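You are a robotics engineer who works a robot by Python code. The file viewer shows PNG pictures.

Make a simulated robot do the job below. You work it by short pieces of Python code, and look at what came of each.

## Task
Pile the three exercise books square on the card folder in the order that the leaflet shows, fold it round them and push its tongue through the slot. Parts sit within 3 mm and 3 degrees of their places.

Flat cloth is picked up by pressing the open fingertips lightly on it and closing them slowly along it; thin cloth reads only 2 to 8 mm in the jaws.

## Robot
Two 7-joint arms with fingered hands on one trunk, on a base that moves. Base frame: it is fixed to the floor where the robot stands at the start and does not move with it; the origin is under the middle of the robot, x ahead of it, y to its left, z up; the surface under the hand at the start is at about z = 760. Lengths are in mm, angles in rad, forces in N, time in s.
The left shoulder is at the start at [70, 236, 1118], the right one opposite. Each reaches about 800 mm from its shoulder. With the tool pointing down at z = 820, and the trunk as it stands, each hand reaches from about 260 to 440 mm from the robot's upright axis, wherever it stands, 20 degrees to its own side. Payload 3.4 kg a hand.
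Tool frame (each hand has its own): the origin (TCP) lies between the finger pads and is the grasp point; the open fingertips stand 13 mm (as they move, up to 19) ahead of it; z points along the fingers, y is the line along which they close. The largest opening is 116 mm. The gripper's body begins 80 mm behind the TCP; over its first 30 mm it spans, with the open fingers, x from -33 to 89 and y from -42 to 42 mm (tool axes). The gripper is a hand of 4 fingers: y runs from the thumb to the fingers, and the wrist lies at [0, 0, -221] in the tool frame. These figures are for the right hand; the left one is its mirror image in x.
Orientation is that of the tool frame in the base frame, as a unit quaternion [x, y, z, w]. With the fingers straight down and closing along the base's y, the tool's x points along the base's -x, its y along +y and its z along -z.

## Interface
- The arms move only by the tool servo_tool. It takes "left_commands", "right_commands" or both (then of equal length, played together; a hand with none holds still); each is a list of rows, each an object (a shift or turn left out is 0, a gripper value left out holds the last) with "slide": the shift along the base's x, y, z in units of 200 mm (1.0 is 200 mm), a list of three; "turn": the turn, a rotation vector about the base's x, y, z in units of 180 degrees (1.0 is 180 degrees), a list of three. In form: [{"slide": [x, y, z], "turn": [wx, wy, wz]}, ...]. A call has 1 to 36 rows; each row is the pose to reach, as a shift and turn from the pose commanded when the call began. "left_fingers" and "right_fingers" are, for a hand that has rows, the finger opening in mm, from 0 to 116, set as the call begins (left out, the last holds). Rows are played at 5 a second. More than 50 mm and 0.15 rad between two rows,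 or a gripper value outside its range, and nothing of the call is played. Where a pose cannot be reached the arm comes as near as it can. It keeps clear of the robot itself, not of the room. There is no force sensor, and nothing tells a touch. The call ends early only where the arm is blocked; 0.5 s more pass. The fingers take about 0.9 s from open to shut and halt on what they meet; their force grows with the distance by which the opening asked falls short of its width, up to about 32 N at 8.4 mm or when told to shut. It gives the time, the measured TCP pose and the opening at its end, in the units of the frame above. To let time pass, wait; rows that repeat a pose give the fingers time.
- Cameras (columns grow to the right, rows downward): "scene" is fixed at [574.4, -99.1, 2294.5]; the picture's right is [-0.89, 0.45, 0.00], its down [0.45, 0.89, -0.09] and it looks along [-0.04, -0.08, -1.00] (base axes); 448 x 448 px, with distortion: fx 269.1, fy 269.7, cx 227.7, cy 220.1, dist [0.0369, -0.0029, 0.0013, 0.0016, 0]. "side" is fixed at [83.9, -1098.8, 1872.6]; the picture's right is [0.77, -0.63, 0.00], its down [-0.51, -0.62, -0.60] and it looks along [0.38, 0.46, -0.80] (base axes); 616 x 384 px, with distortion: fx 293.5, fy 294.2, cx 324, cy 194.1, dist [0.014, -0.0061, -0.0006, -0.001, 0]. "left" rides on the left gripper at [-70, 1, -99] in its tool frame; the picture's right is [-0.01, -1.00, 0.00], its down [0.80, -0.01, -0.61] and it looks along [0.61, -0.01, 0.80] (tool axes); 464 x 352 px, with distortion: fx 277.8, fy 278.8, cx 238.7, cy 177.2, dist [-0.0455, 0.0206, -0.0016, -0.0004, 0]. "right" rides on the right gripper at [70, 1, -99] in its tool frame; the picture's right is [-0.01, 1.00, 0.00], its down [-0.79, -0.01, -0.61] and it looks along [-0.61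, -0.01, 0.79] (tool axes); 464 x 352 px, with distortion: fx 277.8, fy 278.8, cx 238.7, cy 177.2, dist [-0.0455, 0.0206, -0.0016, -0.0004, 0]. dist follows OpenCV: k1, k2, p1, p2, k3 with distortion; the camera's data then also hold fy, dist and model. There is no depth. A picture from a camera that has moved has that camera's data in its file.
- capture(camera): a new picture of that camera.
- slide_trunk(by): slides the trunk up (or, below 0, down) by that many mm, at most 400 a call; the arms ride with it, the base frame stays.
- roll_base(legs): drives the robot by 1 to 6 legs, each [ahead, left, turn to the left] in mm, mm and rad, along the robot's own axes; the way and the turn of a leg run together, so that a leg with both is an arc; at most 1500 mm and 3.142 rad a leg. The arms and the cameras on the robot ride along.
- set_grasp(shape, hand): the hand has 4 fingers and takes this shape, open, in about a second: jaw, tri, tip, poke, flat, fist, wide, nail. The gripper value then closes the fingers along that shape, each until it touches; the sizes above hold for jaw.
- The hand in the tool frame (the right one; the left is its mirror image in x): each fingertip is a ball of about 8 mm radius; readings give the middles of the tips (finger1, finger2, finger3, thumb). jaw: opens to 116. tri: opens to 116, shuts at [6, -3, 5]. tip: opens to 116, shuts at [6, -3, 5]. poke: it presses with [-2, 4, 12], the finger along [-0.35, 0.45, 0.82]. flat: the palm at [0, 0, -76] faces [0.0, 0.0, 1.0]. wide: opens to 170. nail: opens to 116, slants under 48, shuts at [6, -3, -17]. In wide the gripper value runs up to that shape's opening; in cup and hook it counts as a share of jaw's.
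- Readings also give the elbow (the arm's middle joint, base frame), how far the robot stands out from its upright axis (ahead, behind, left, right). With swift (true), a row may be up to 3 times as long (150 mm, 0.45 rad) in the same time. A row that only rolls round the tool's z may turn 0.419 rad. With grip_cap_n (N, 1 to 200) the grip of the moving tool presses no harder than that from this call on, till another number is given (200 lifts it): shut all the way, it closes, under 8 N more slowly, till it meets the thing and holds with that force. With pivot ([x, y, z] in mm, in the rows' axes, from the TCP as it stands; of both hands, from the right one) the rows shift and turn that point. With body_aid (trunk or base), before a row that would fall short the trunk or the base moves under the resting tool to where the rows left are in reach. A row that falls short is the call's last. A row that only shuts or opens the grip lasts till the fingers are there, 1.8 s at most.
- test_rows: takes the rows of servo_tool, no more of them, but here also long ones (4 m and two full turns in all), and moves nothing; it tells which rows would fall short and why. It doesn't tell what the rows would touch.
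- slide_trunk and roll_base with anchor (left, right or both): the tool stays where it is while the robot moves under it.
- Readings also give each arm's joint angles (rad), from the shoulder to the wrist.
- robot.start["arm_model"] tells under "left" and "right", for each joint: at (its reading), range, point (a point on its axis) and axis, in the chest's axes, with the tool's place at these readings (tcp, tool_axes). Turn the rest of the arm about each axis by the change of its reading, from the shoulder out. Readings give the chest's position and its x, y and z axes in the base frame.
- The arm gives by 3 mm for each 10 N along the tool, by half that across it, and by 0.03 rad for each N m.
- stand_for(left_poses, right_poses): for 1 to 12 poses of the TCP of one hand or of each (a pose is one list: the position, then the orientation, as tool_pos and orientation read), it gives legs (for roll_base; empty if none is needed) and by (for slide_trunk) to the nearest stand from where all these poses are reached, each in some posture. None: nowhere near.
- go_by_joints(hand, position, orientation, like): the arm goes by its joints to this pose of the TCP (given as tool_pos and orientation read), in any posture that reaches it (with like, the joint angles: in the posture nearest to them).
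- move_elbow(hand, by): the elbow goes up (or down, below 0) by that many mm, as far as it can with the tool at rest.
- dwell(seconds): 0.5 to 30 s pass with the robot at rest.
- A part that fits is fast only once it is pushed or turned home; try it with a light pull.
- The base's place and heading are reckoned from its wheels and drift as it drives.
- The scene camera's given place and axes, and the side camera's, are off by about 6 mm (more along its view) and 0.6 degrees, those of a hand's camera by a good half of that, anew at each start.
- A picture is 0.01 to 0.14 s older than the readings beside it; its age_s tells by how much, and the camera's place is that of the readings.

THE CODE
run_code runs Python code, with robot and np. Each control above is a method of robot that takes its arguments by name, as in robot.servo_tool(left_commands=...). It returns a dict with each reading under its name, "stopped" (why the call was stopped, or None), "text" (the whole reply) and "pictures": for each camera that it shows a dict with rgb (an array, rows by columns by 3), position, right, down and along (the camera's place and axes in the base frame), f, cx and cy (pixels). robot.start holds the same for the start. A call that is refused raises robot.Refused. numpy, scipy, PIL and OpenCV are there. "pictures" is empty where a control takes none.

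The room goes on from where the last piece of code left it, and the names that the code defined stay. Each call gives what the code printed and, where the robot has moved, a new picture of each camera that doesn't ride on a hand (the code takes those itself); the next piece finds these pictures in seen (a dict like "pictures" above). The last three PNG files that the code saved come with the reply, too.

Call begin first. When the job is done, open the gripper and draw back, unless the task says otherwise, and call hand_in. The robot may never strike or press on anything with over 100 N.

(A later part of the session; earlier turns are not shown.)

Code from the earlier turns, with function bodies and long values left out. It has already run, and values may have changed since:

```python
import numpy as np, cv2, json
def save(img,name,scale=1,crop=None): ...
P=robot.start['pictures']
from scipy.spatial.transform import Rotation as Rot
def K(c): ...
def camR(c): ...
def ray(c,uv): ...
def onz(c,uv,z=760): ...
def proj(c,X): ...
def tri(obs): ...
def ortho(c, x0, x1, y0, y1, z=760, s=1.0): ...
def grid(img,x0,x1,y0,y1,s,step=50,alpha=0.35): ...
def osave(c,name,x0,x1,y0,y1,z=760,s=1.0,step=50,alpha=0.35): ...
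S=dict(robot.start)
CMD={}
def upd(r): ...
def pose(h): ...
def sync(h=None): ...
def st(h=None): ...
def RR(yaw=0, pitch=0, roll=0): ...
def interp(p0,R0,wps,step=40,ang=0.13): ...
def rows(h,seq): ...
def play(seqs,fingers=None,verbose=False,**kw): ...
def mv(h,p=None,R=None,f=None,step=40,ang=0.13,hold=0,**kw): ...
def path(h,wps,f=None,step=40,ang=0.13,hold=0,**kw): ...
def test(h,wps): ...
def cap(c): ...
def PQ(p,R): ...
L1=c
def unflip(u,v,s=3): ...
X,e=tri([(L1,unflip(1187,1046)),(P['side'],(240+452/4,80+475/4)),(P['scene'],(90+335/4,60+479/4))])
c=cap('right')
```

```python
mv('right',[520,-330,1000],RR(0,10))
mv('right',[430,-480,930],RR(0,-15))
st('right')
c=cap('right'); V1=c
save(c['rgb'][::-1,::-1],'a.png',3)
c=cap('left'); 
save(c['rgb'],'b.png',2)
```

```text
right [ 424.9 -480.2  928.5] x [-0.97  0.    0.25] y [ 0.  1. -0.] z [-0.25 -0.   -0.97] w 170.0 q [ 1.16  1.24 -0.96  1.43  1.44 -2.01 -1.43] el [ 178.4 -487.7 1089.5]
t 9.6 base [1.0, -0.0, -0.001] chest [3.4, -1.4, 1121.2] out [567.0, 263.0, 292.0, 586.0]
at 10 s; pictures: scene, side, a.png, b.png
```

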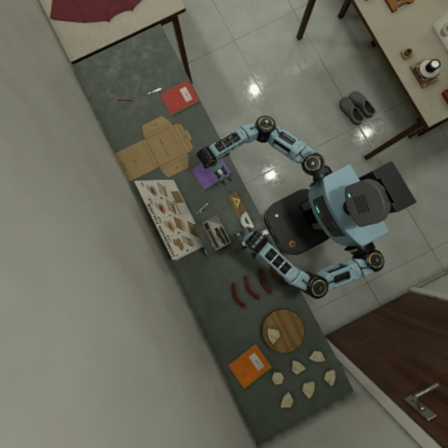

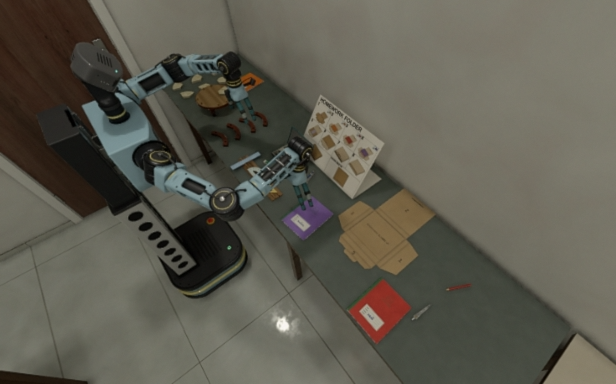

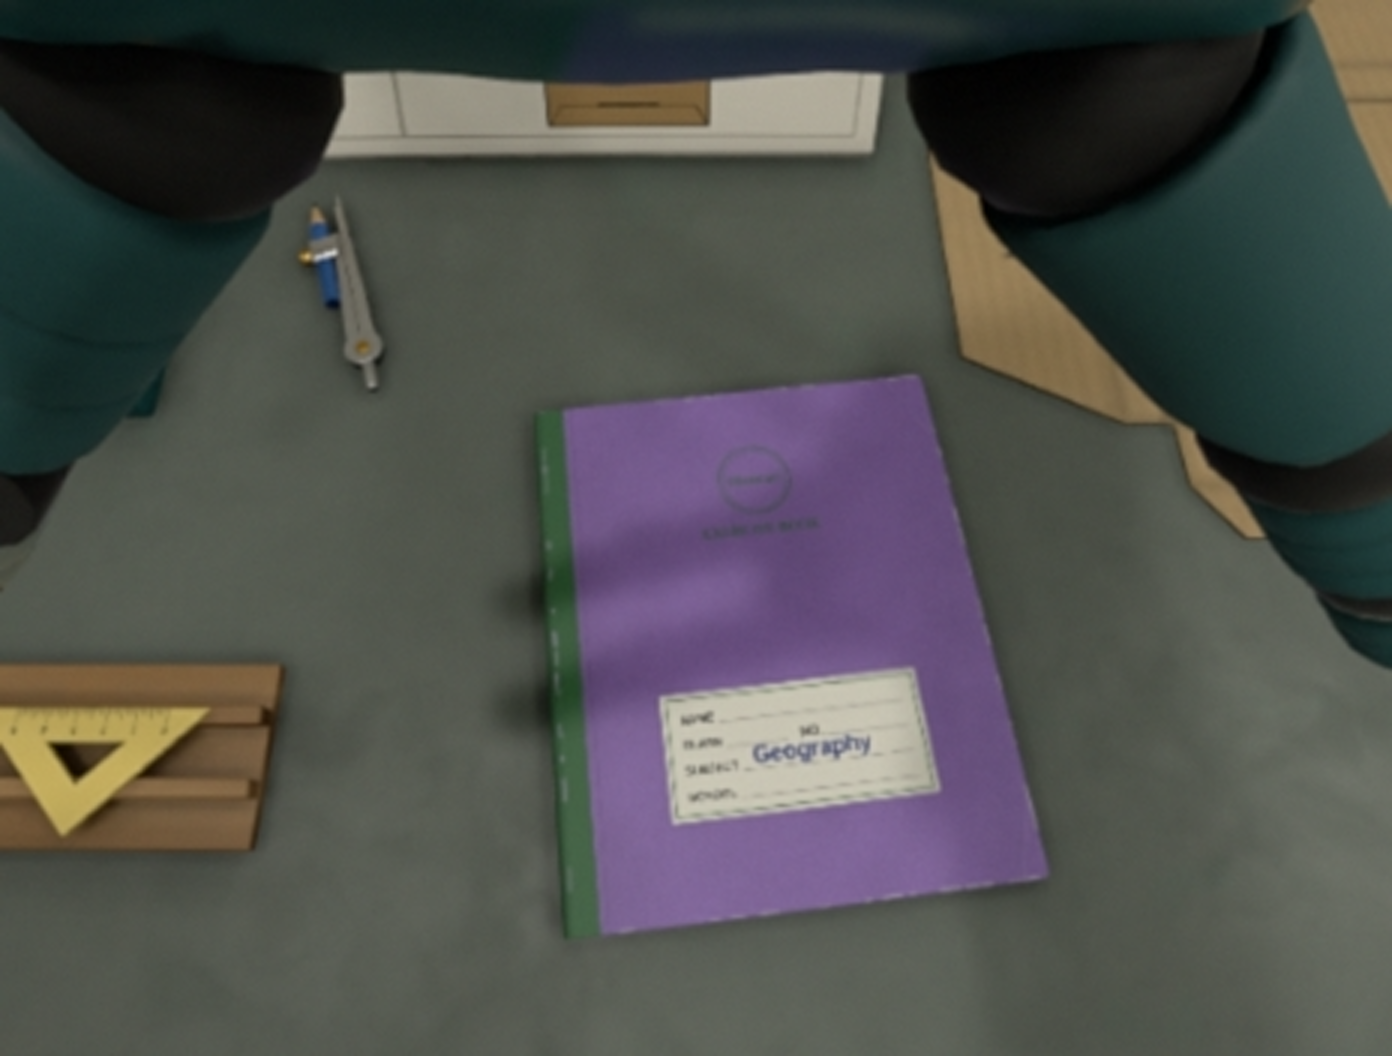

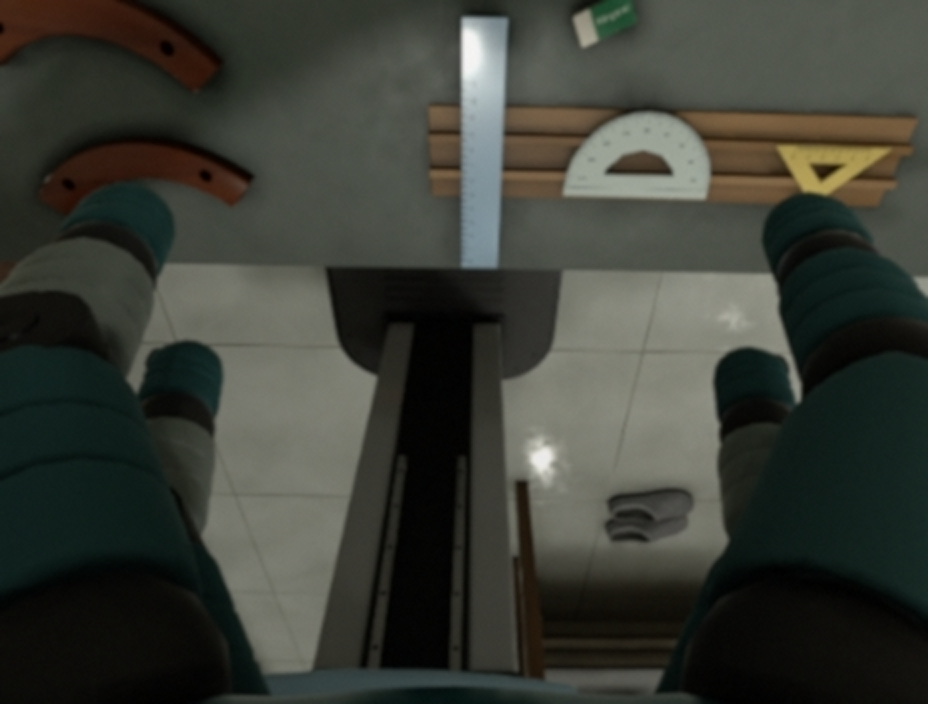

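```python
AM=robot.start['arm_model']
def fk_chest(h,q):
    m=AM[h]; R=np.eye(3); t=np.zeros(3); pts=[];axs=[]
    for i in range(7):
        a=np.array(m['axis'][i]);a=a/np.linalg.norm(a);p=np.array(m['point'][i])
        pts.append(R@p+t);axs.append(R@a)
        Ri=Rot.from_rotvec(a*(q[i]-m['at'][i])).as_matrix()
        t=R@(p-Ri@p)+t; R=R@Ri
    T=np.array(m['tool_axes']).T
    return R@np.array(m['tcp'])+t,R@T,np.array(pts),np.array(axs)
def chest():
    return np.array(S['chest position']),np.array(S['chest axes']).T
def fk(h,q,ch=None):
    cp,cR=ch or chest()
    p,R,pts,axs=fk_chest(h,q)
    return cp+cR@p,cR@R,cp+pts@cR.T
for h in ['left','right']:
    p,R,pts=fk(h,S[h+'_joint angles']); print(p,pose(h)[0],pts[3],S[h+'_elbow'])
from scipy.optimize import least_squares
def ik(h,p,R,q0,ch=None,wq=2.0,margin=0.03):
    rg=np.array(AM[h]['range']); lo=rg[:,0]+margin; hi=rg[:,1]-margin
    q0=np.clip(np.array(q0,float),lo+1e-4,hi-1e-4); Rm=R.as_matrix()
    def res(q):
        pp,RRm,_=fk(h,q,ch)
        return np.r_[pp-p,300*Rot.from_matrix(RRm@Rm.T).as_rotvec(),wq*(q-q0)]
    s=least_squares(res,q0,bounds=(lo,hi))
    return s.x,np.linalg.norm(s.fun[:6])
test('right',[([380,-480,880],RR(0,15)),([360,-480,810],RR(0,35))])
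```

```text
[ 468.87  -54.86 1045.83] [ 471.8  -57.2 1045.2] [ 338.21  204.62 1175.68] [337.7, 201.4, 1177.1]
[ 422.76 -477.25  930.9 ] [ 424.9 -480.2  928.5] [ 177.86 -487.02 1092.07] [178.4, -487.7, 1089.5]
every row is in reach
right fingertips at the last pose, as now bent (base frame): [[331.0, -384.0, 811.0], [362.0, -384.0, 833.0], [362.0, -572.0, 833.0], [330.0, -573.0, 812.0]]
at 10 s; pictures: scene, side
```

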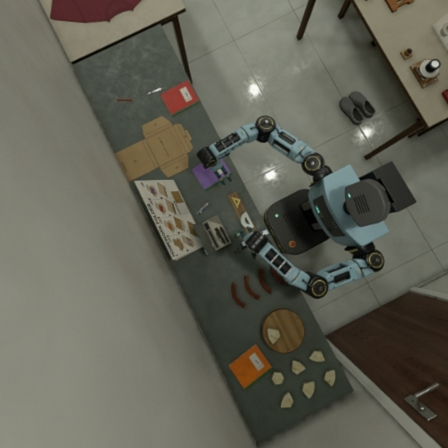

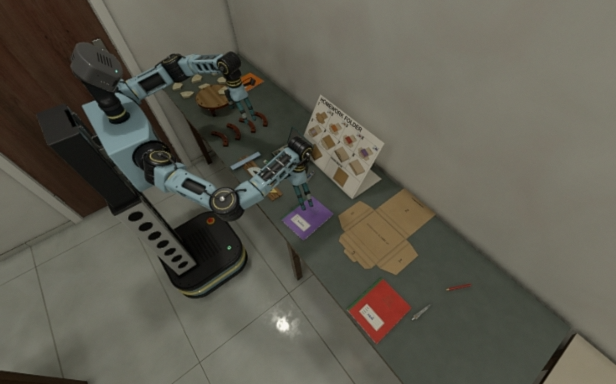

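```python
mv('right',[420,-480,880],RR(0,10)); st('right'); V2=cap('right')
mv('right',[370,-500,810],RR(0,35)); st('right'); V3=cap('right')
save(V2['rgb'][::-1,::-1],'a.png',3)
save(V3['rgb'][::-1,::-1],'b.png',3)
```

```text
right [ 412.4 -478.2  880.7] x [-0.98  0.   -0.18] y [0. 1. 0.] z [ 0.18  0.   -0.98] w 170.0 q [ 0.94  1.7  -1.04  1.89  1.57 -1.28 -1.35] el [  71.9 -511.2 1134.4]
t 11.7 base [1.0, -0.0, -0.001] chest [2.6, -3.1, 1117.1] out [567.0, 263.0, 291.0, 585.0]
!! off right [-7.8  1.8  0.1] 0.2
time: 13.1
left_tool_pos: [471.7, -57.3, 1045.2]
left_orientation: [0.0, 1.0, 0.001, -0.001]
left_gripper_width: 115.8
left_shape: jaw
left_fingertips: [[-19.6, 66.2, 5.2], [19.0, 66.2, 4.6], [18.8, -65.8, 5.1], [-18.2, -66.0, 5.5]]
left_joint angles: [1.749, -0.019, -1.312, 1.147, -1.508, 1.874, -0.372]
left_elbow: [337.1, 202.9, 1177.7]
right_tool_pos: [362.2, -498.2, 810.1]
right_orientation: [0.001, 0.953, -0.001, 0.302]
right_gripper_width: 170.0
right_shape: wide
right_fingertips: [[19.1, 93.6, -12.6], [-19.0, 93.9, -13.3], [-18.4, -93.7, -12.6], [19.3, -94.7, -14.5]]
right_joint angles:
right [ 362.2 -498.2  810.1] x [-0.82  0.   -0.58] y [ 0.  1. -0.] z [ 0.58 -0.   -0.82] w 170.0 q [ 0.9   2.04 -1.56  2.13  1.28 -0.3  -1.26] el [  -5.2 -491.2 1179.7]
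t 13.1 base [1.0, -0.0, -0.001] chest [3.3, -2.3, 1119.8] out [567.0, 263.0, 291.0, 604.0]
at 13 s; pictures: scene, side, a.png, b.png
```

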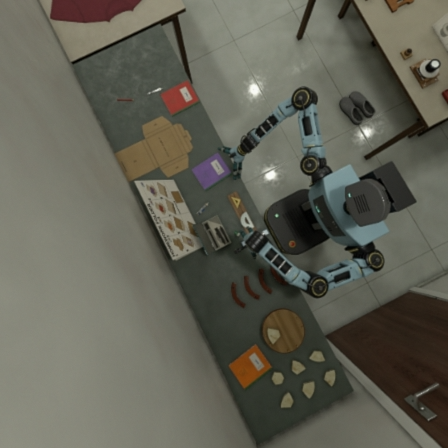

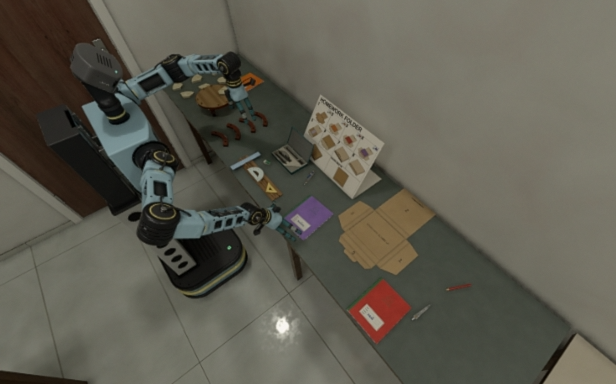

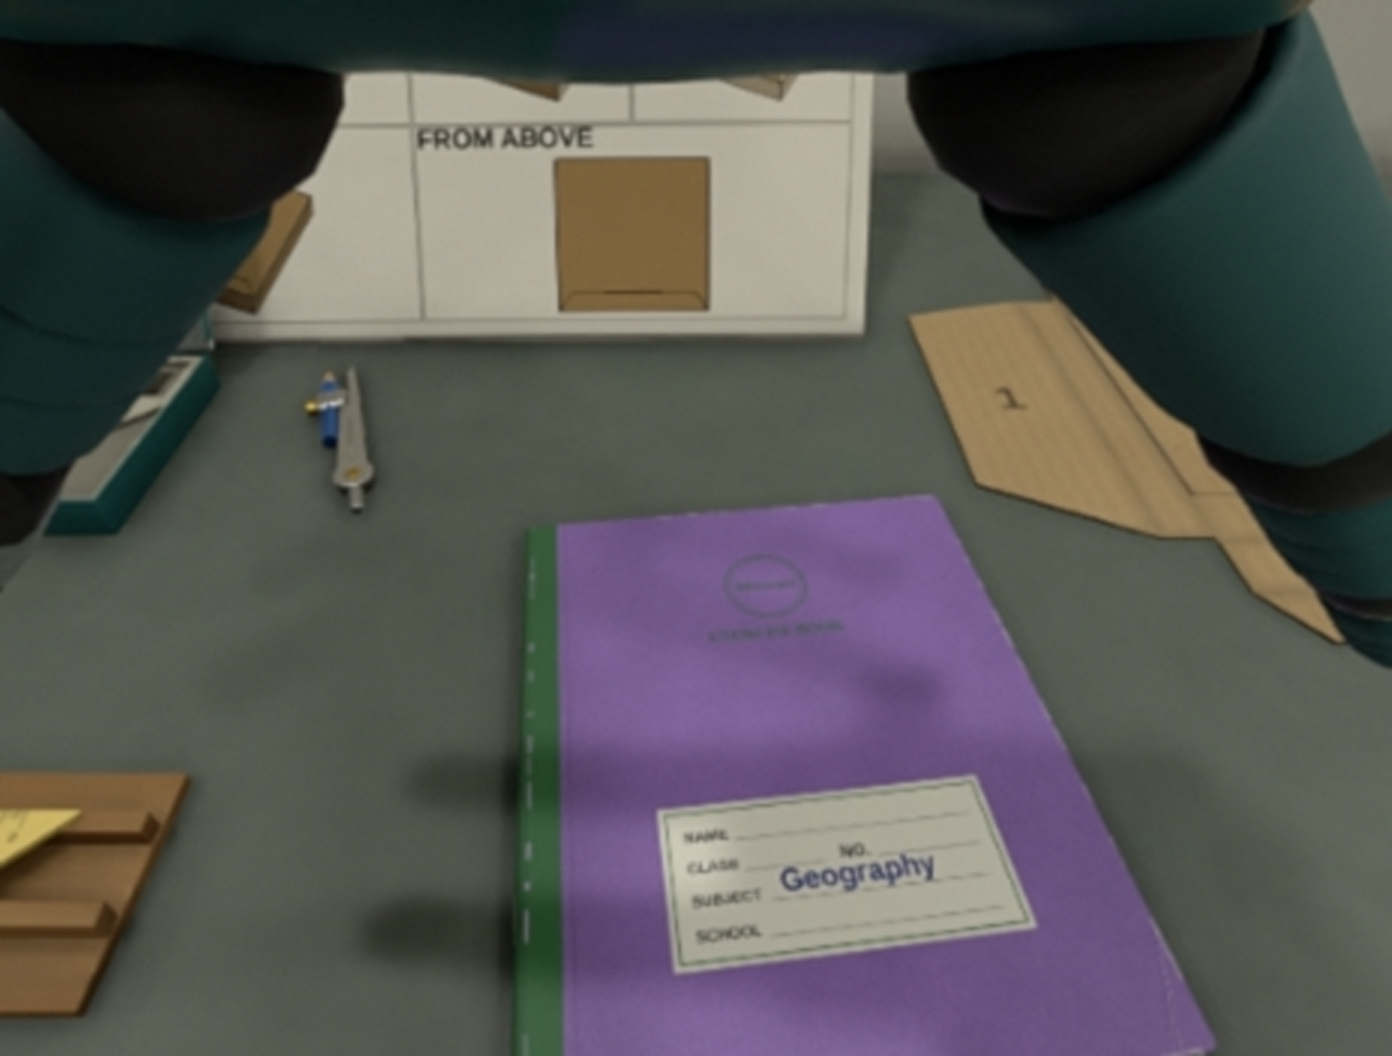

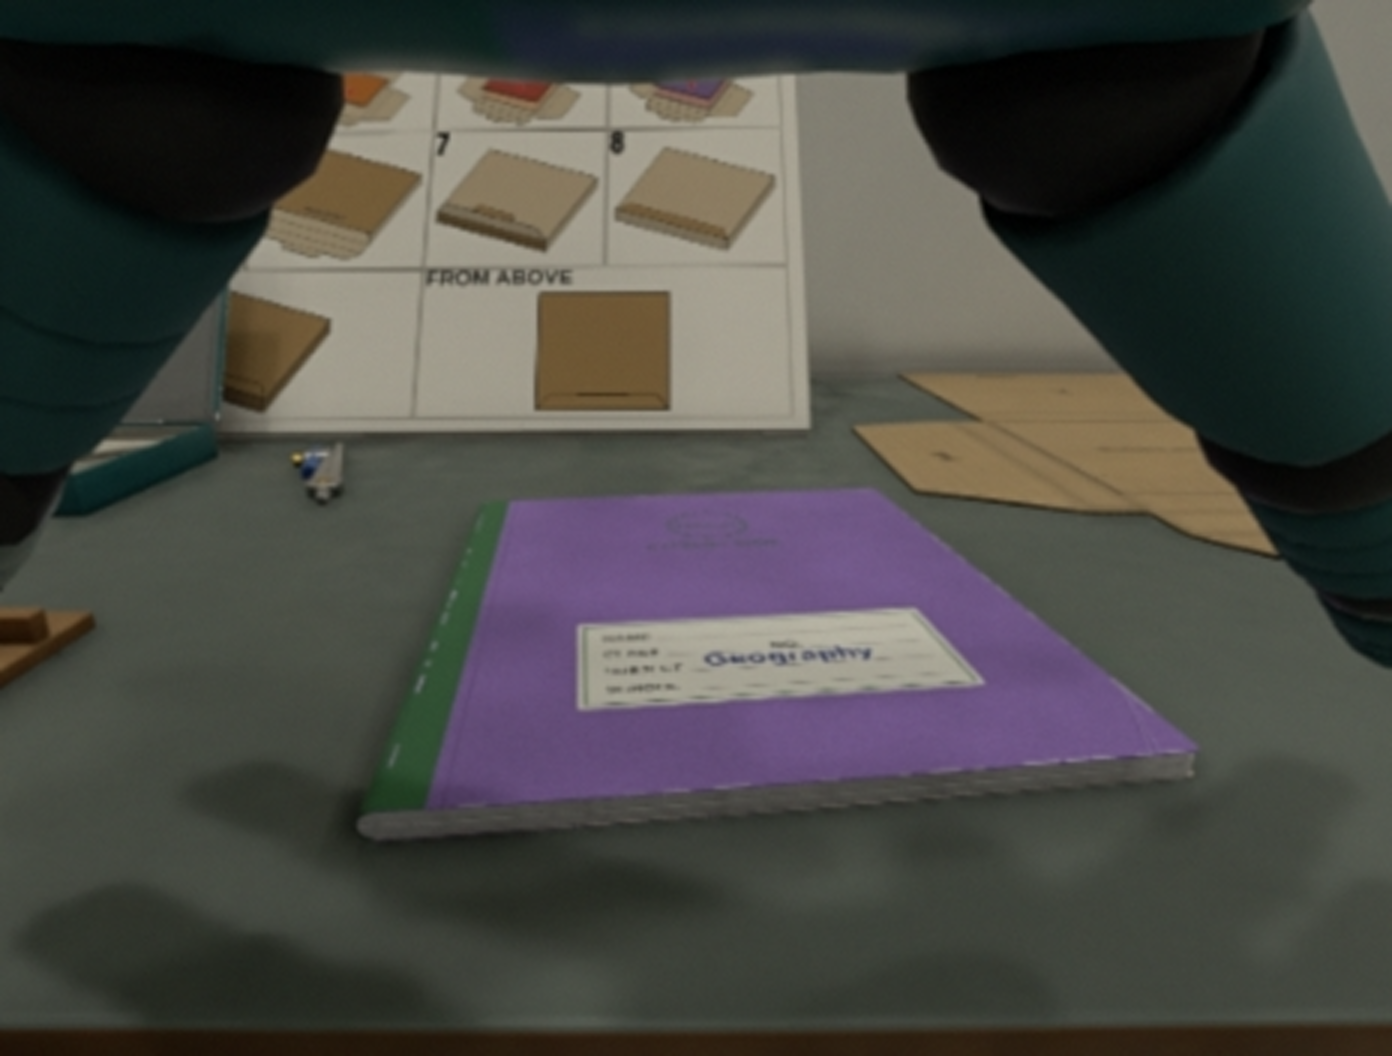

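```python
U=unflip
for nm,obs in {
 'far right':[(V1,U(919,375)),(V2,U(935,495)),(V3,U(875,489))],
 'near right':[(V1,U(1049,876)),(V2,U(1215,1046)),(V3,U(1199,747))],
 'lab1':[(V1,U(659,696)),(V2,U(656,810)),(V3,U(577,625))],
 'lab2':[(V1,U(913,667)),(V2,U(976,773)),(V3,U(917,607))],
 'lab3':[(V1,U(941,792)),(V2,U(1037,927)),(V3,U(986,684))],
 'lab4':[(V1,U(672,825)),(V2,U(674,974)),(V3,U(577,711))],
 'flap':[(V1,U(962,356)),(V2,U(977,484)),(V3,U(918,491))],
 'leaf':[(V1,U(873,153)),(V2,U(864,333)),(V3,U(810,428))],
}.items():
    print(nm,*tri(obs))
print(onz(V1,[U(538,410),U(919,375),U(1049,876),U(565,938)],767))
save(V3['rgb'][::-1,::-1],'a.png',8,(100,230,260,300))
save(V3['rgb'][::-1,::-1],'b.png',8,(280,220,440,290))
print(S['text'])
```

```text
far right [ 560.05 -578.52  765.65] [array([-0.1,  0.3]), array([-0.5, -0.5]), array([0.5, 0.1])]
near right [ 379.07 -595.65  766.03] [array([0.9, 0.9]), array([-1.3, -1.4]), array([-0.4,  0.4])]
lab1 [ 435.89 -475.67  765.78] [array([0.2, 0.5]), array([-0.7, -0.7]), array([0.5, 0.2])]
lab2 [ 444.82 -561.72  765.96] [array([-0. ,  0.6]), array([-0.6, -1.2]), array([0.5, 0.3])]
lab3 [ 404.47 -565.36  765.73] [array([0.7, 0.8]), array([-0.8, -1.2]), array([-0.3,  0.4])]
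lab4 [ 395.61 -479.73  765.54] [array([0. , 0.7]), array([-0.5, -1.3]), array([0.5, 0.4])]
flap [ 571.58 -598.8   761.42] [array([-0.2,  0.2]), array([-0.6, -0.3]), array([ 0.8, -0. ])]
leaf [ 676.23 -572.69  766.96] [array([-0.1,  0.3]), array([-0.2, -0.4]), array([0.3, 0.1])]
[[ 544.15 -430.    767.  ]
 [ 558.69 -577.82  767.  ]
 [ 378.3  -595.94  767.  ]
 [ 363.13 -447.44  767.  ]]
time: 13.1
left_tool_pos: [471.7, -57.3, 1045.2]
left_orientation: [0.0, 1.0, 0.001, -0.001]
left_gripper_width: 115.8
left_shape: jaw
left_fingertips: [[-19.6, 66.2, 5.2], [19.0, 66.2, 4.6], [18.8, -65.8, 5.1], [-18.2, -66.0, 5.5]]
left_joint angles: [1.749, -0.019, -1.312, 1.147, -1.508, 1.874, -0.372]
left_elbow: [337.1, 202.9, 1177.7]
right_tool_pos: [362.2, -498.2, 810.1]
right_orientation: [0.001, 0.953, -0.001, 0.302]
right_gripper_width: 170.0
right_shape: wide
right_fingertips: [[19.1, 93.6, -12.6], [-19.0, 93.9, -13.3], [-18.4, -93.7, -12.6], [19.3, -94.7, -14.5]]
right_joint angles: [0.897, 2.039, -1.562, 2.126, 1.279, -0.304, -1.262]
right_elbow: [-5.2, -491.2, 1179.7]
right joints allow a turn about the tool's z of: [4.538, -4.887]
trunk travel left (down, up): [-625.0, 315.0]
robot x, y, heading: [1.0, -0.0, -0.001]
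stands out: [567.0, 263.0, 291.0, 604.0]
chest position: [3.3, -2.3, 1119.8]
chest axes: [[1.0, 0.0, -0.002], [0.0, 1.0, 0.0019], [0.002, -0.0019, 1.0]]
at 13 s; pictures: a.png, b.png
```

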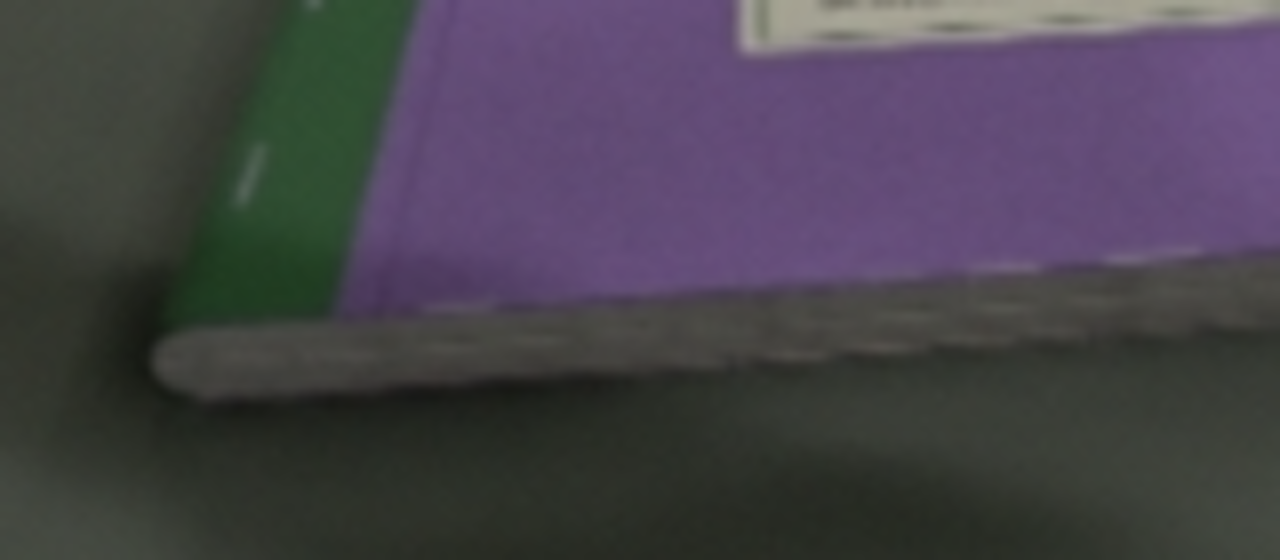

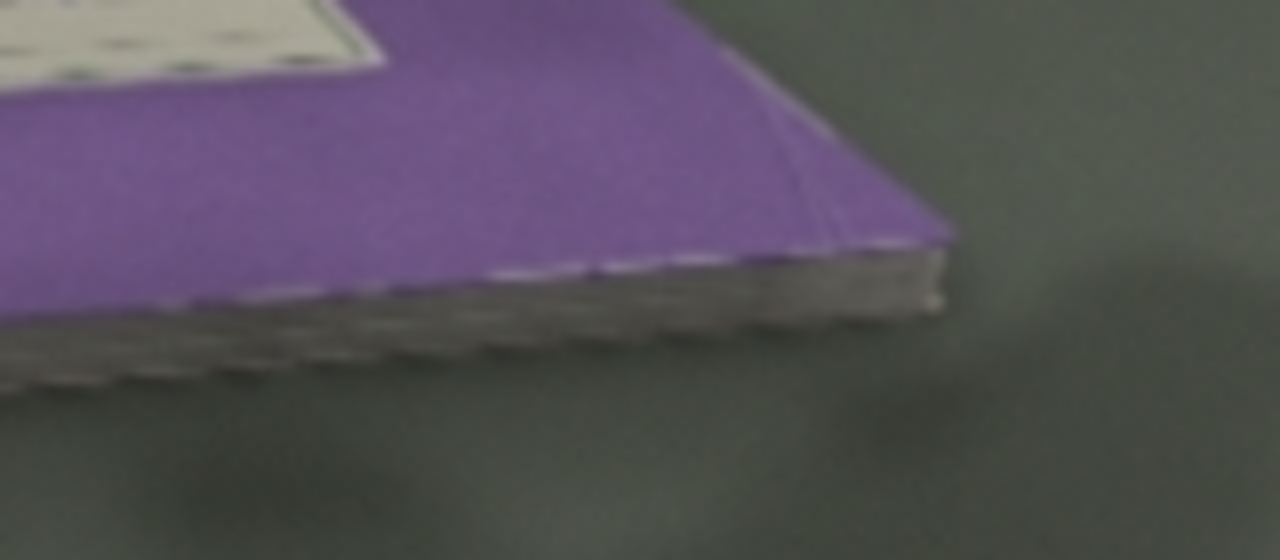

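```python
d=ray(V3,[U(1192,778)])[0]; p=np.array(V3['position']); t=(379.0-p[0])/d[0]; print(p+t*d)
d=ray(V3,[U(1199,747)])[0]; t=(379.0-p[0])/d[0]; print(p+t*d)
sync()
mv('right',[400,-400,950],RR(0,10)); st('right')
mv('right',hold=2); st('right')
mv('right',hold=2); st('right')
mv('left',[420,200,1000],RR(0,10)); st('left')
r=upd(robot.roll_base(legs=[[0,-560,0]])); sync(); st()
```

```text
[ 379.   -595.37  759.26]
[ 379.   -595.42  765.85]
right [ 400.8 -399.1  951.6] x [-0.98  0.   -0.18] y [0. 1. 0.] z [ 0.18  0.   -0.98] w 170.0 q [ 0.96  1.67 -0.82  2.12  1.61 -1.5  -1.09] el [  76.2 -509.2 1139.7]
t 14.7 base [1.0, -0.0, -0.001] chest [3.7, -2.2, 1119.8] out [567.0, 263.0, 291.0, 577.0]
right [ 401.4 -397.4  953.6] x [-0.98  0.   -0.18] y [0. 1. 0.] z [ 0.18  0.   -0.98] w 170.0 q [ 0.96  1.67 -0.81  2.12  1.61 -1.5  -1.09] el [  76.  -509.7 1140.8]
t 15.4 base [1.0, -0.0, -0.001] chest [3.7, -2.2, 1119.8] out [567.0, 263.0, 291.0, 577.0]
right [ 401.5 -397.4  953.6] x [-0.98  0.   -0.18] y [0. 1. 0.] z [ 0.18  0.   -0.98] w 170.0 q [ 0.96  1.67 -0.81  2.12  1.61 -1.5  -1.09] el [  76.  -509.7 1140.8]
t 16.1 base [1.0, -0.0, -0.001] chest [3.8, -2.2, 1119.8] out [567.0, 263.0, 291.0, 577.0]
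left [ 417.5  202.8 1001.1] x [-0.99  0.   -0.17] y [ 0.    1.   -0.01] z [ 0.17 -0.01 -0.99] w 115.8 q [ 1.71  1.05 -1.37  2.15 -1.49  1.71 -0.47] el [ 228.2  459.3 1145.2]
t 18.8 base [1.0, -0.0, -0.001] chest [1.9, -0.2, 1117.0] out [492.0, 263.0, 524.0, 575.0]
left [ 417.4 -345.9 1000.4] x [-0.98 -0.02 -0.17] y [-0.02  1.   -0.  ] z [ 0.17  0.   -0.98] w 115.8 q [ 1.71  1.05 -1.37  2.15 -1.5   1.72 -0.46] el [ 224.5  -94.5 1146.3]
right [ 409.3 -946.4  952.5] x [-0.98 -0.01 -0.18] y [-0.01  1.    0.  ] z [ 0.18  0.01 -0.98] w 170.0 q [ 0.96  1.66 -0.81  2.11  1.61 -1.51 -1.09] el [   87.2 -1065.1  1136.5]
t 22.2 base [1.4, -557.7, 0.02] chest [6.1, -554.6, 1118.0] out [491.0, 263.0, 525.0, 574.0]
at 22 s; pictures: scene, side
```

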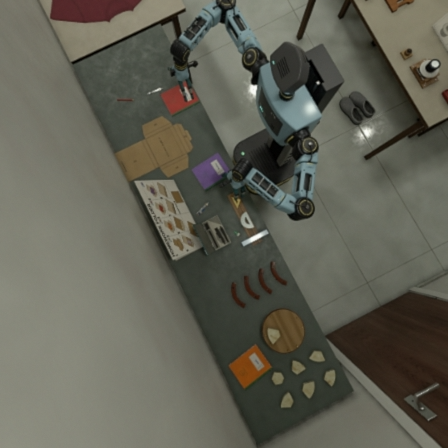

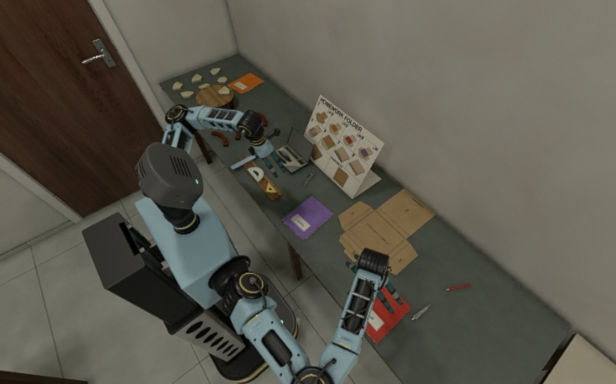

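```python
def go(h,p,R=None,f=None,step=40,ang=0.13,tol=0.7,n=2,**kw):
    # free-air move with correction
    p=np.array(p,float); R=CMD[h][1] if R is None else R
    r=mv(h,p,R,f,step,ang,hold=2,**kw)
    for i in range(n):
        pm,Rm=pose(h)
        if np.linalg.norm(pm-p)<tol and (Rm*R.inv()).magnitude()<0.006: break
        if np.linalg.norm(pm-p)>25: print('far off'); break
        sync(h); r=mv(h,p,R,None,step,ang,hold=2,**kw)
    return r
go('right',[560,-765,960],RR(0,-8)); st('right'); F1=cap('right')
go('right',[640,-765,900],RR(0,-5)); st('right'); F2=cap('right')
go('right',[480,-765,830],RR(0,25)); st('right'); F3=cap('right')
save(F1['rgb'][::-1,::-1],'a.png',3)
save(F2['rgb'][::-1,::-1],'b.png',3)
save(F3['rgb'][::-1,::-1],'c.png',3)
```

```text
right [ 559.5 -763.3  959.5] x [-0.99  0.    0.14] y [ 0.  1. -0.] z [-0.14 -0.   -0.99] w 170.0 q [ 1.55  0.56 -1.33  1.16  1.54 -1.89 -0.95] el [ 326.5 -909.4 1120. ]
t 26.6 base [1.4, -557.7, 0.02] chest [6.4, -556.2, 1119.9] out [638.0, 263.0, 526.0, 428.0]
right [ 638.9 -764.8  899.4] x [-1.    0.    0.09] y [-0.  1. -0.] z [-0.09 -0.   -1.  ] w 170.0 q [ 1.55  0.1  -1.38  0.26  1.4  -1.69 -1.41] el [ 350.7 -785.1 1119. ]
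t 30.1 base [1.4, -557.7, 0.02] chest [6.1, -555.0, 1117.6] out [696.0, 263.0, 526.0, 325.0]
right [ 479.9 -765.7  830.4] x [-0.9   0.   -0.43] y [0. 1. 0.] z [ 0.43  0.   -0.9 ] w 170.0 q [ 1.25  1.1  -1.52  2.18  0.91 -1.27 -0.39] el [  222.1 -1021.9  1068.5]
t 33.7 base [1.4, -557.7, 0.02] chest [5.5, -555.4, 1116.5] out [499.0, 263.0, 525.0, 531.0]
at 34 s; pictures: scene, side, a.png, b.png, c.png
```

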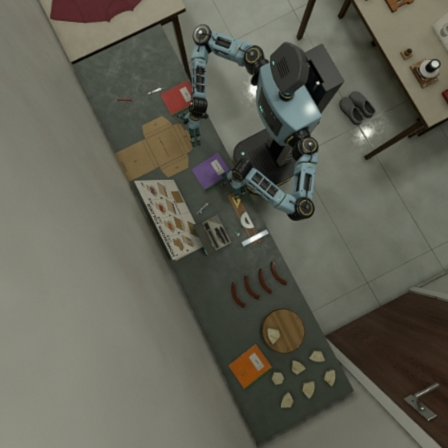

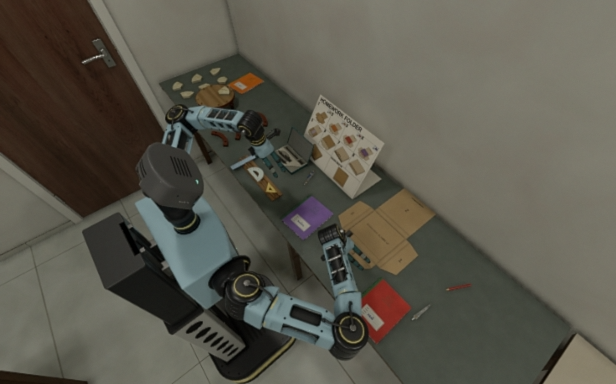

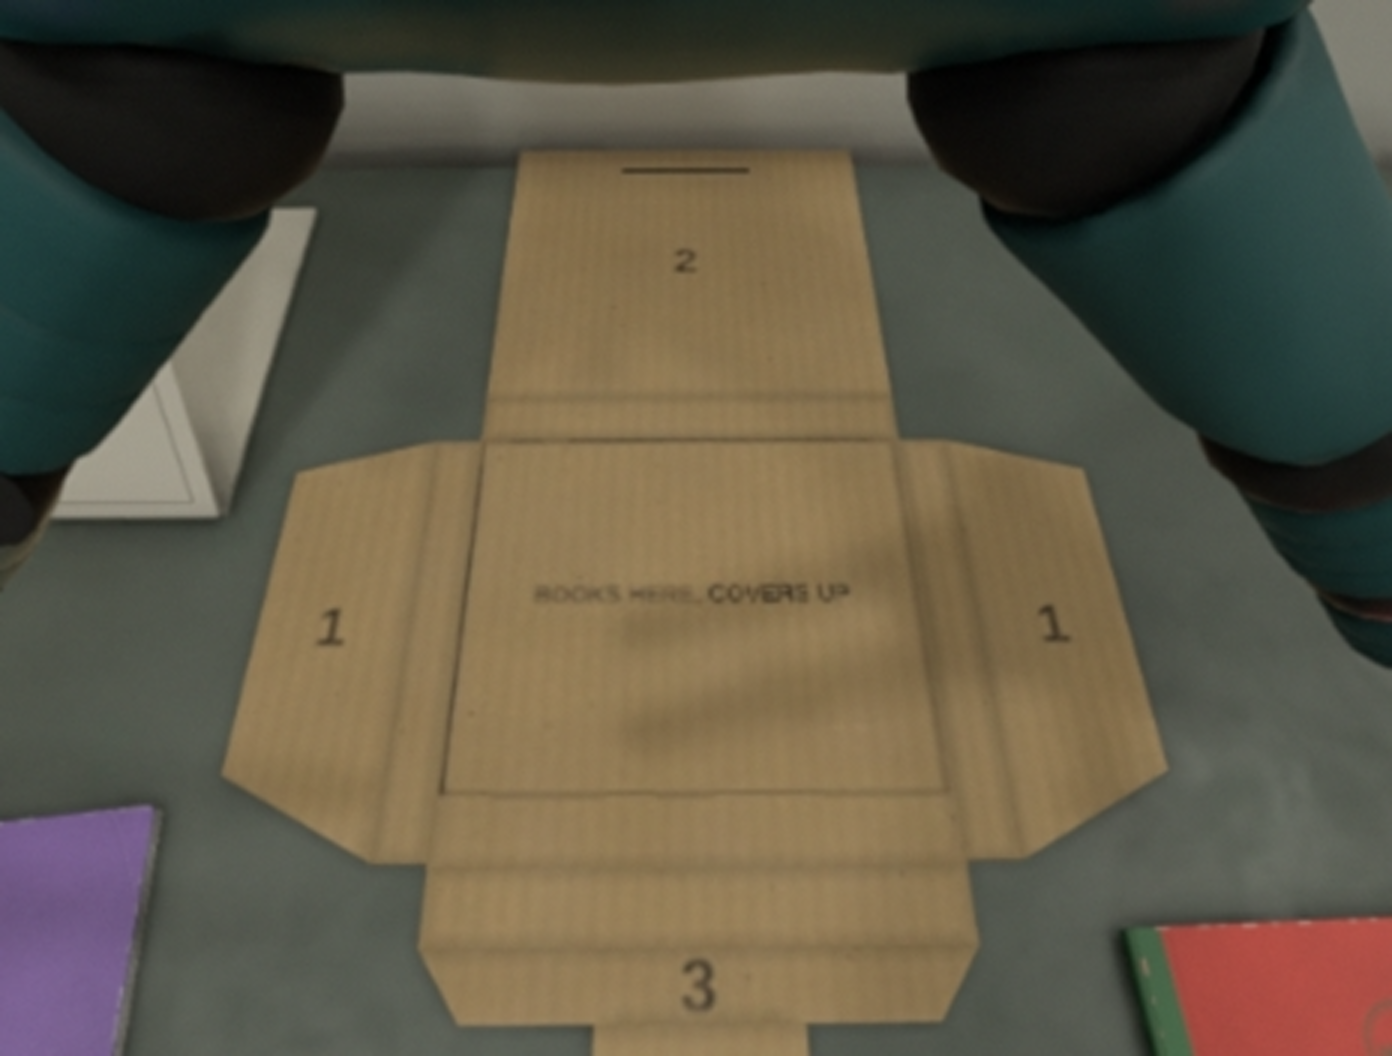

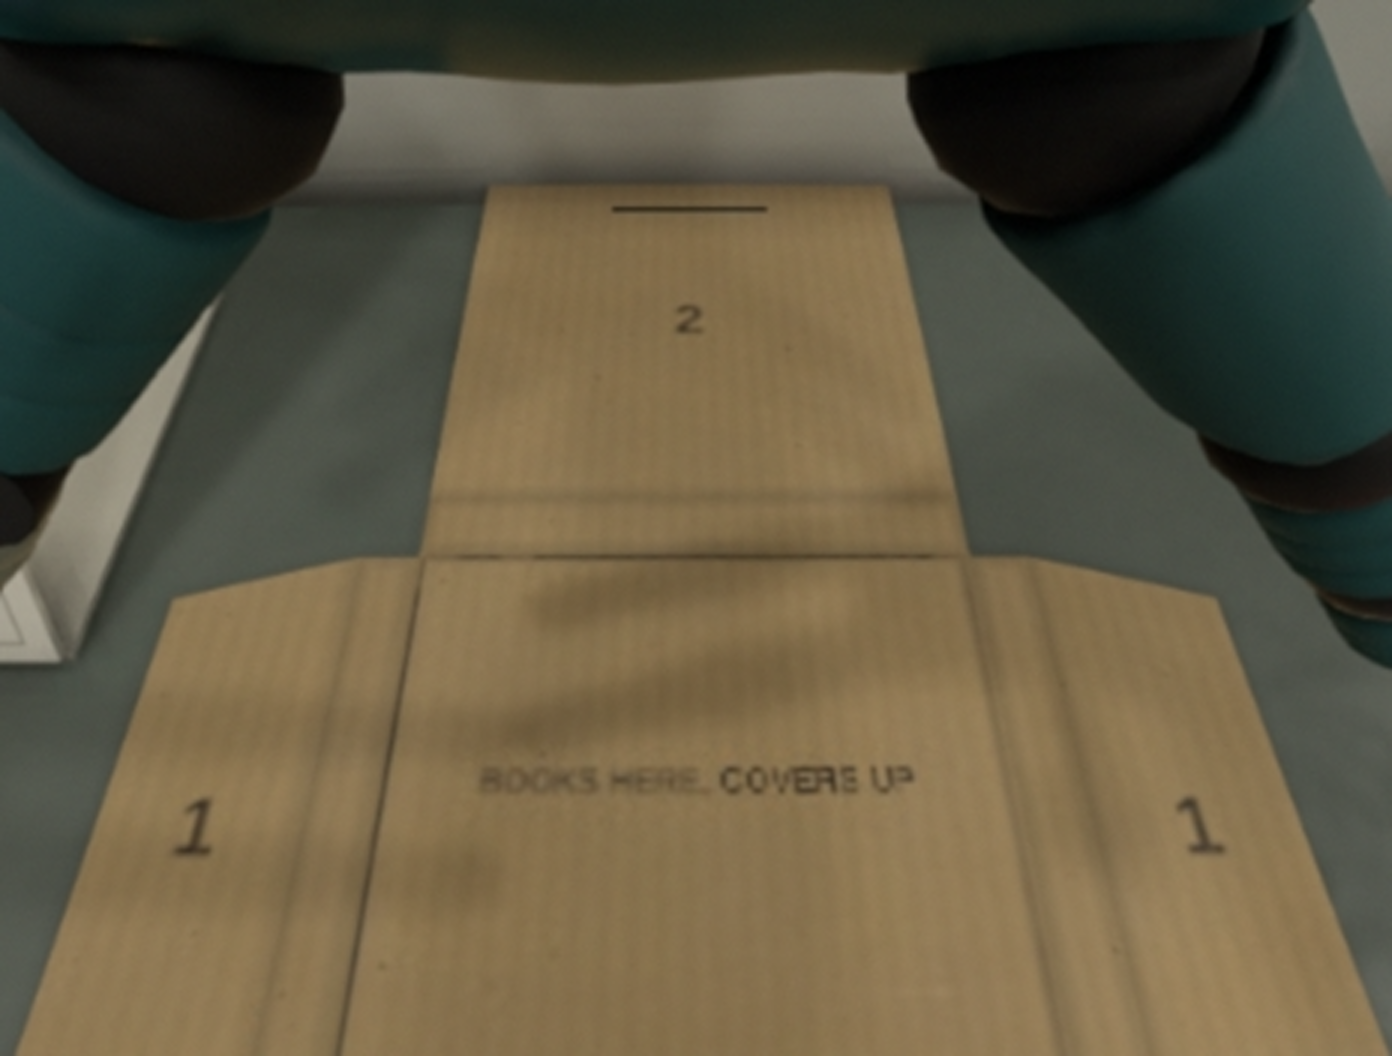

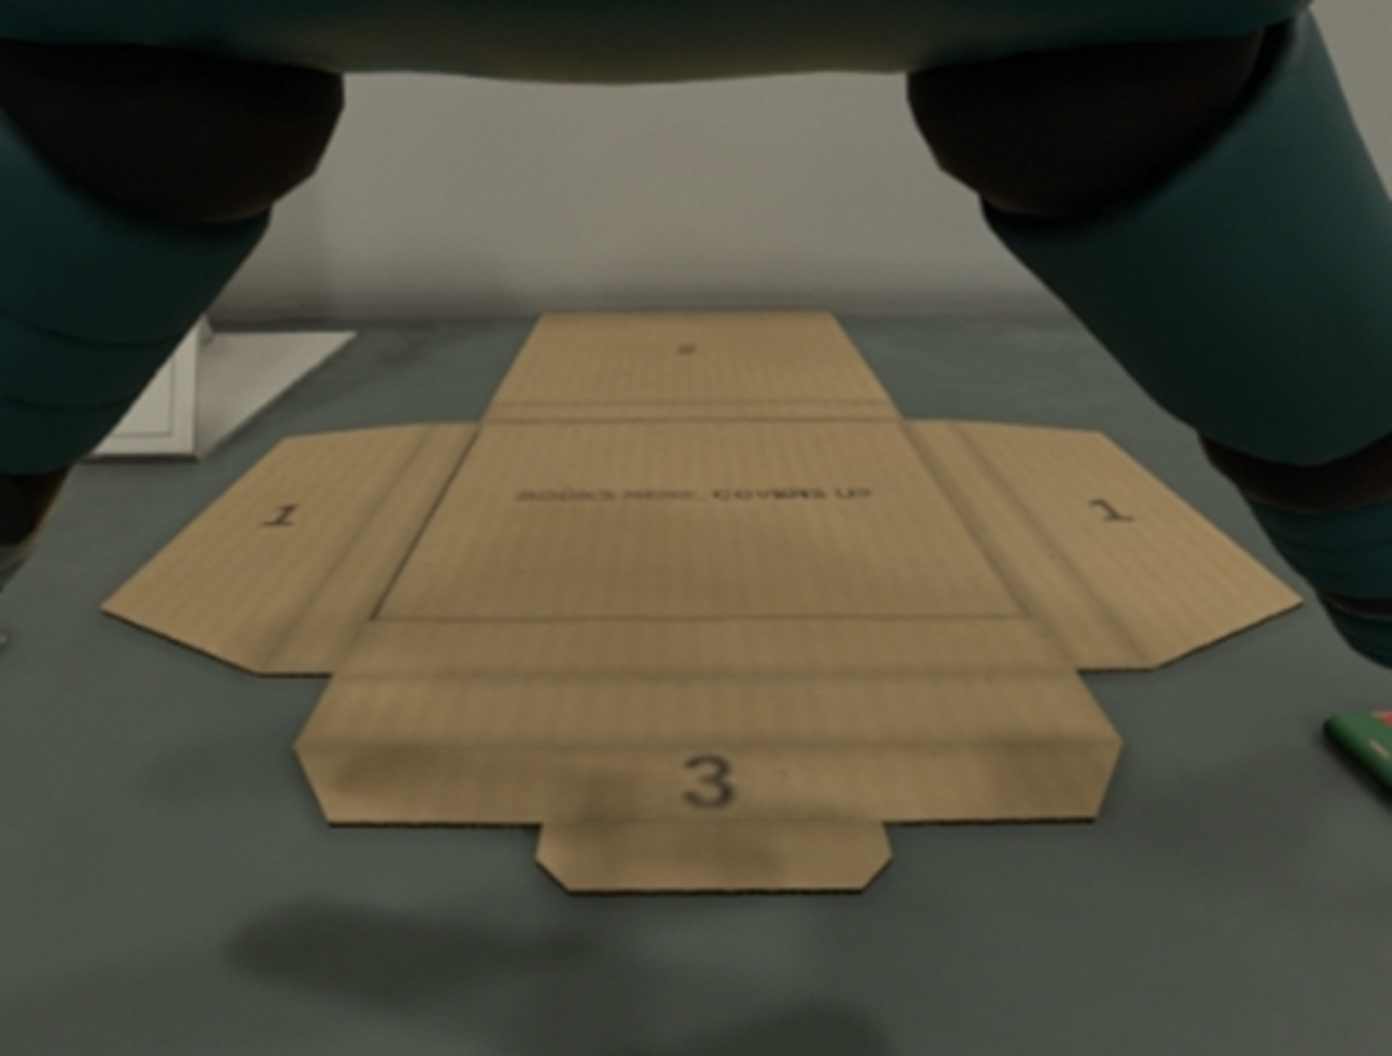

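```python
FP={
 'lid L':[(F1,U(520,151)),(F2,U(487,186)),(F3,U(542,313))],
 'lid R':[(F1,U(850,151)),(F2,U(888,186)),(F3,U(831,312))],
 'slot L':[(F1,U(622,171)),(F2,U(612,209))],
 'slot R':[(F1,U(749,171)),(F2,U(767,209))],
 'lid crease L':[(F1,U(488,398)),(F2,U(431,497)),(F3,U(490,403))],
 'lid crease R':[(F1,U(890,397)),(F2,U(955,496)),(F3,U(891,401))],
 'in far L':[(F1,U(482,441)),(F2,U(419,557)),(F3,U(477,423))],
 'in far R':[(F1,U(898,439)),(F2,U(970,556)),(F3,U(904,420))],
 'flapL far':[(F1,U(296,472)),(F2,U(173,599)),(F3,U(284,438))],
 'flapR far':[(F1,U(1085,469)),(F2,U(1217,598)),(F3,U(1102,432))],
 'flapL near':[(F1,U(221,773)),(F3,U(100,607))],
 'flapR near':[(F1,U(1168,769)),(F3,U(1304,600))],
 'creaseL near':[(F1,U(371,863)),(F3,U(259,673))],
 'creaseR near':[(F1,U(1026,858)),(F3,U(1155,667))],
 'in near L':[(F1,U(427,865)),(F3,U(333,674))],
 'in near R':[(F1,U(968,859)),(F3,U(1078,668))],
 'frame near L':[(F1,U(442,795)),(F3,U(372,620))],
 'frame near R':[(F1,U(946,791)),(F3,U(1027,615))],
 'front crease L':[(F1,U(418,948)),(F3,U(293,746))],
 'front crease R':[(F1,U(979,945)),(F3,U(1123,741))],
 'front L':[(F1,U(458,1024)),(F3,U(329,822))],
 'front R':[(F1,U(944,1021)),(F3,U(1096,817))],
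 'tongue root L':[(F1,U(593,1024)),(F3,U(542,822))],
 'tongue root R':[(F1,U(807,1023)),(F3,U(884,820))],
}
for nm,obs in FP.items():
    X,e=tri(obs); print(nm,X,np.abs(e).max(), onz(obs[0][0],obs[0][1],760.5)[0,:2],onz(obs[-1][0],obs[-1][1],760.5)[0,:2])
print(onz(F3,[U(535,858),U(570,890),U(861,888),U(892,854)],760.5))
print('back edge',onz(F1,[U(450,166),U(880,166)],759.3),onz(F2,[U(400,206),U(940,206)],759.3))
osave(F1,'a.png',480,960,-960,-570,760.5,3,20,0.15)
```

```text
lid L [ 913.   -683.24  764.14] 0.8 [ 919.78 -682.47] [ 927.91 -681.76]
lid R [ 915.01 -869.92  762.72] 1.2 [ 919.21 -871.17] [ 925.74 -873.31]
slot L [ 894.83 -740.87  764.76] 0.7 [ 901.74 -741.02] [ 899.05 -740.03]
slot R [ 965.63 -820.28  710.53] 0.2 [ 901.5  -812.13] [ 899.11 -810.72]
lid crease L [ 740.13 -682.8   763.66] 0.5 [ 743.14 -682.18] [ 748.84 -681.09]
lid crease R [ 740.22 -867.06  762.91] 1.4 [ 742.42 -868.43] [ 747.84 -870.1 ]
in far L [ 716.86 -681.88  762.68] 0.5 [ 719.09 -681.88] [ 722.33 -680.33]
in far R [ 716.54 -867.38  762.58] 1.1 [ 718.75 -868.67] [ 722.4  -869.75]
flapL far [ 701.54 -602.8   762.7 ] 0.5 [ 703.59 -601.32] [ 706.89 -600.27]
flapR far [ 700.07 -947.57  762.96] 1.8 [ 702.37 -950.31] [ 707.22 -952.15]
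flapL near [ 573.63 -601.56  761.81] 0.2 [ 573.87 -600.72] [ 575.65 -600.07]
flapR near [ 571.05 -946.64  762.49] 0.2 [ 571.42 -948.  ] [ 574.08 -949.25]
creaseL near [ 542.94 -661.23  761.7 ] 0.2 [ 543.04 -660.7 ] [ 544.5  -660.43]
creaseR near [ 541.77 -887.65  761.96] 0.2 [ 541.9  -888.37] [ 543.67 -888.89]
in near L [ 542.14 -680.6   761.9 ] 0.0 [ 542.32 -680.24] [ 543.97 -679.67]
in near R [ 541.76 -867.51  761.97] 0.2 [ 541.99 -867.88] [ 543.68 -868.84]
frame near L [ 565.46 -683.19  762.29] 0.0 [ 565.81 -682.68] [ 568.13 -682.08]
frame near R [ 564.69 -863.33  762.63] 0.0 [ 565.12 -864.  ] [ 567.85 -865.  ]
front crease L [ 516.47 -680.69  761.74] 0.2 [ 516.55 -680.45] [ 517.83 -679.78]
front crease R [ 515.03 -866.15  762.17] 0.1 [ 515.07 -866.78] [ 516.86 -867.39]
front L [ 494.73 -696.35  761.56] 0.1 [ 494.67 -696.04] [ 495.73 -695.86]
front R [ 493.63 -850.64  761.89] 0.8 [ 493.43 -851.46] [ 494.96 -851.1 ]
tongue root L [ 494.4  -739.25  761.76] 0.1 [ 494.35 -739.1 ] [ 495.57 -739.05]
tongue root R [ 493.75 -807.26  762.02] 0.2 [ 493.72 -807.39] [ 495.15 -807.85]
[[ 486.67 -738.85  760.5 ]
 [ 479.37 -746.3   760.5 ]
 [ 479.09 -799.91  760.5 ]
 [ 486.7  -807.46  760.5 ]]
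back edge [[ 908.86 -643.6   759.3 ]
 [ 907.74 -887.12  759.3 ]] [[ 903.79 -642.14  759.3 ]
 [ 903.73 -891.55  759.3 ]]
at 34 s; pictures: a.png
```

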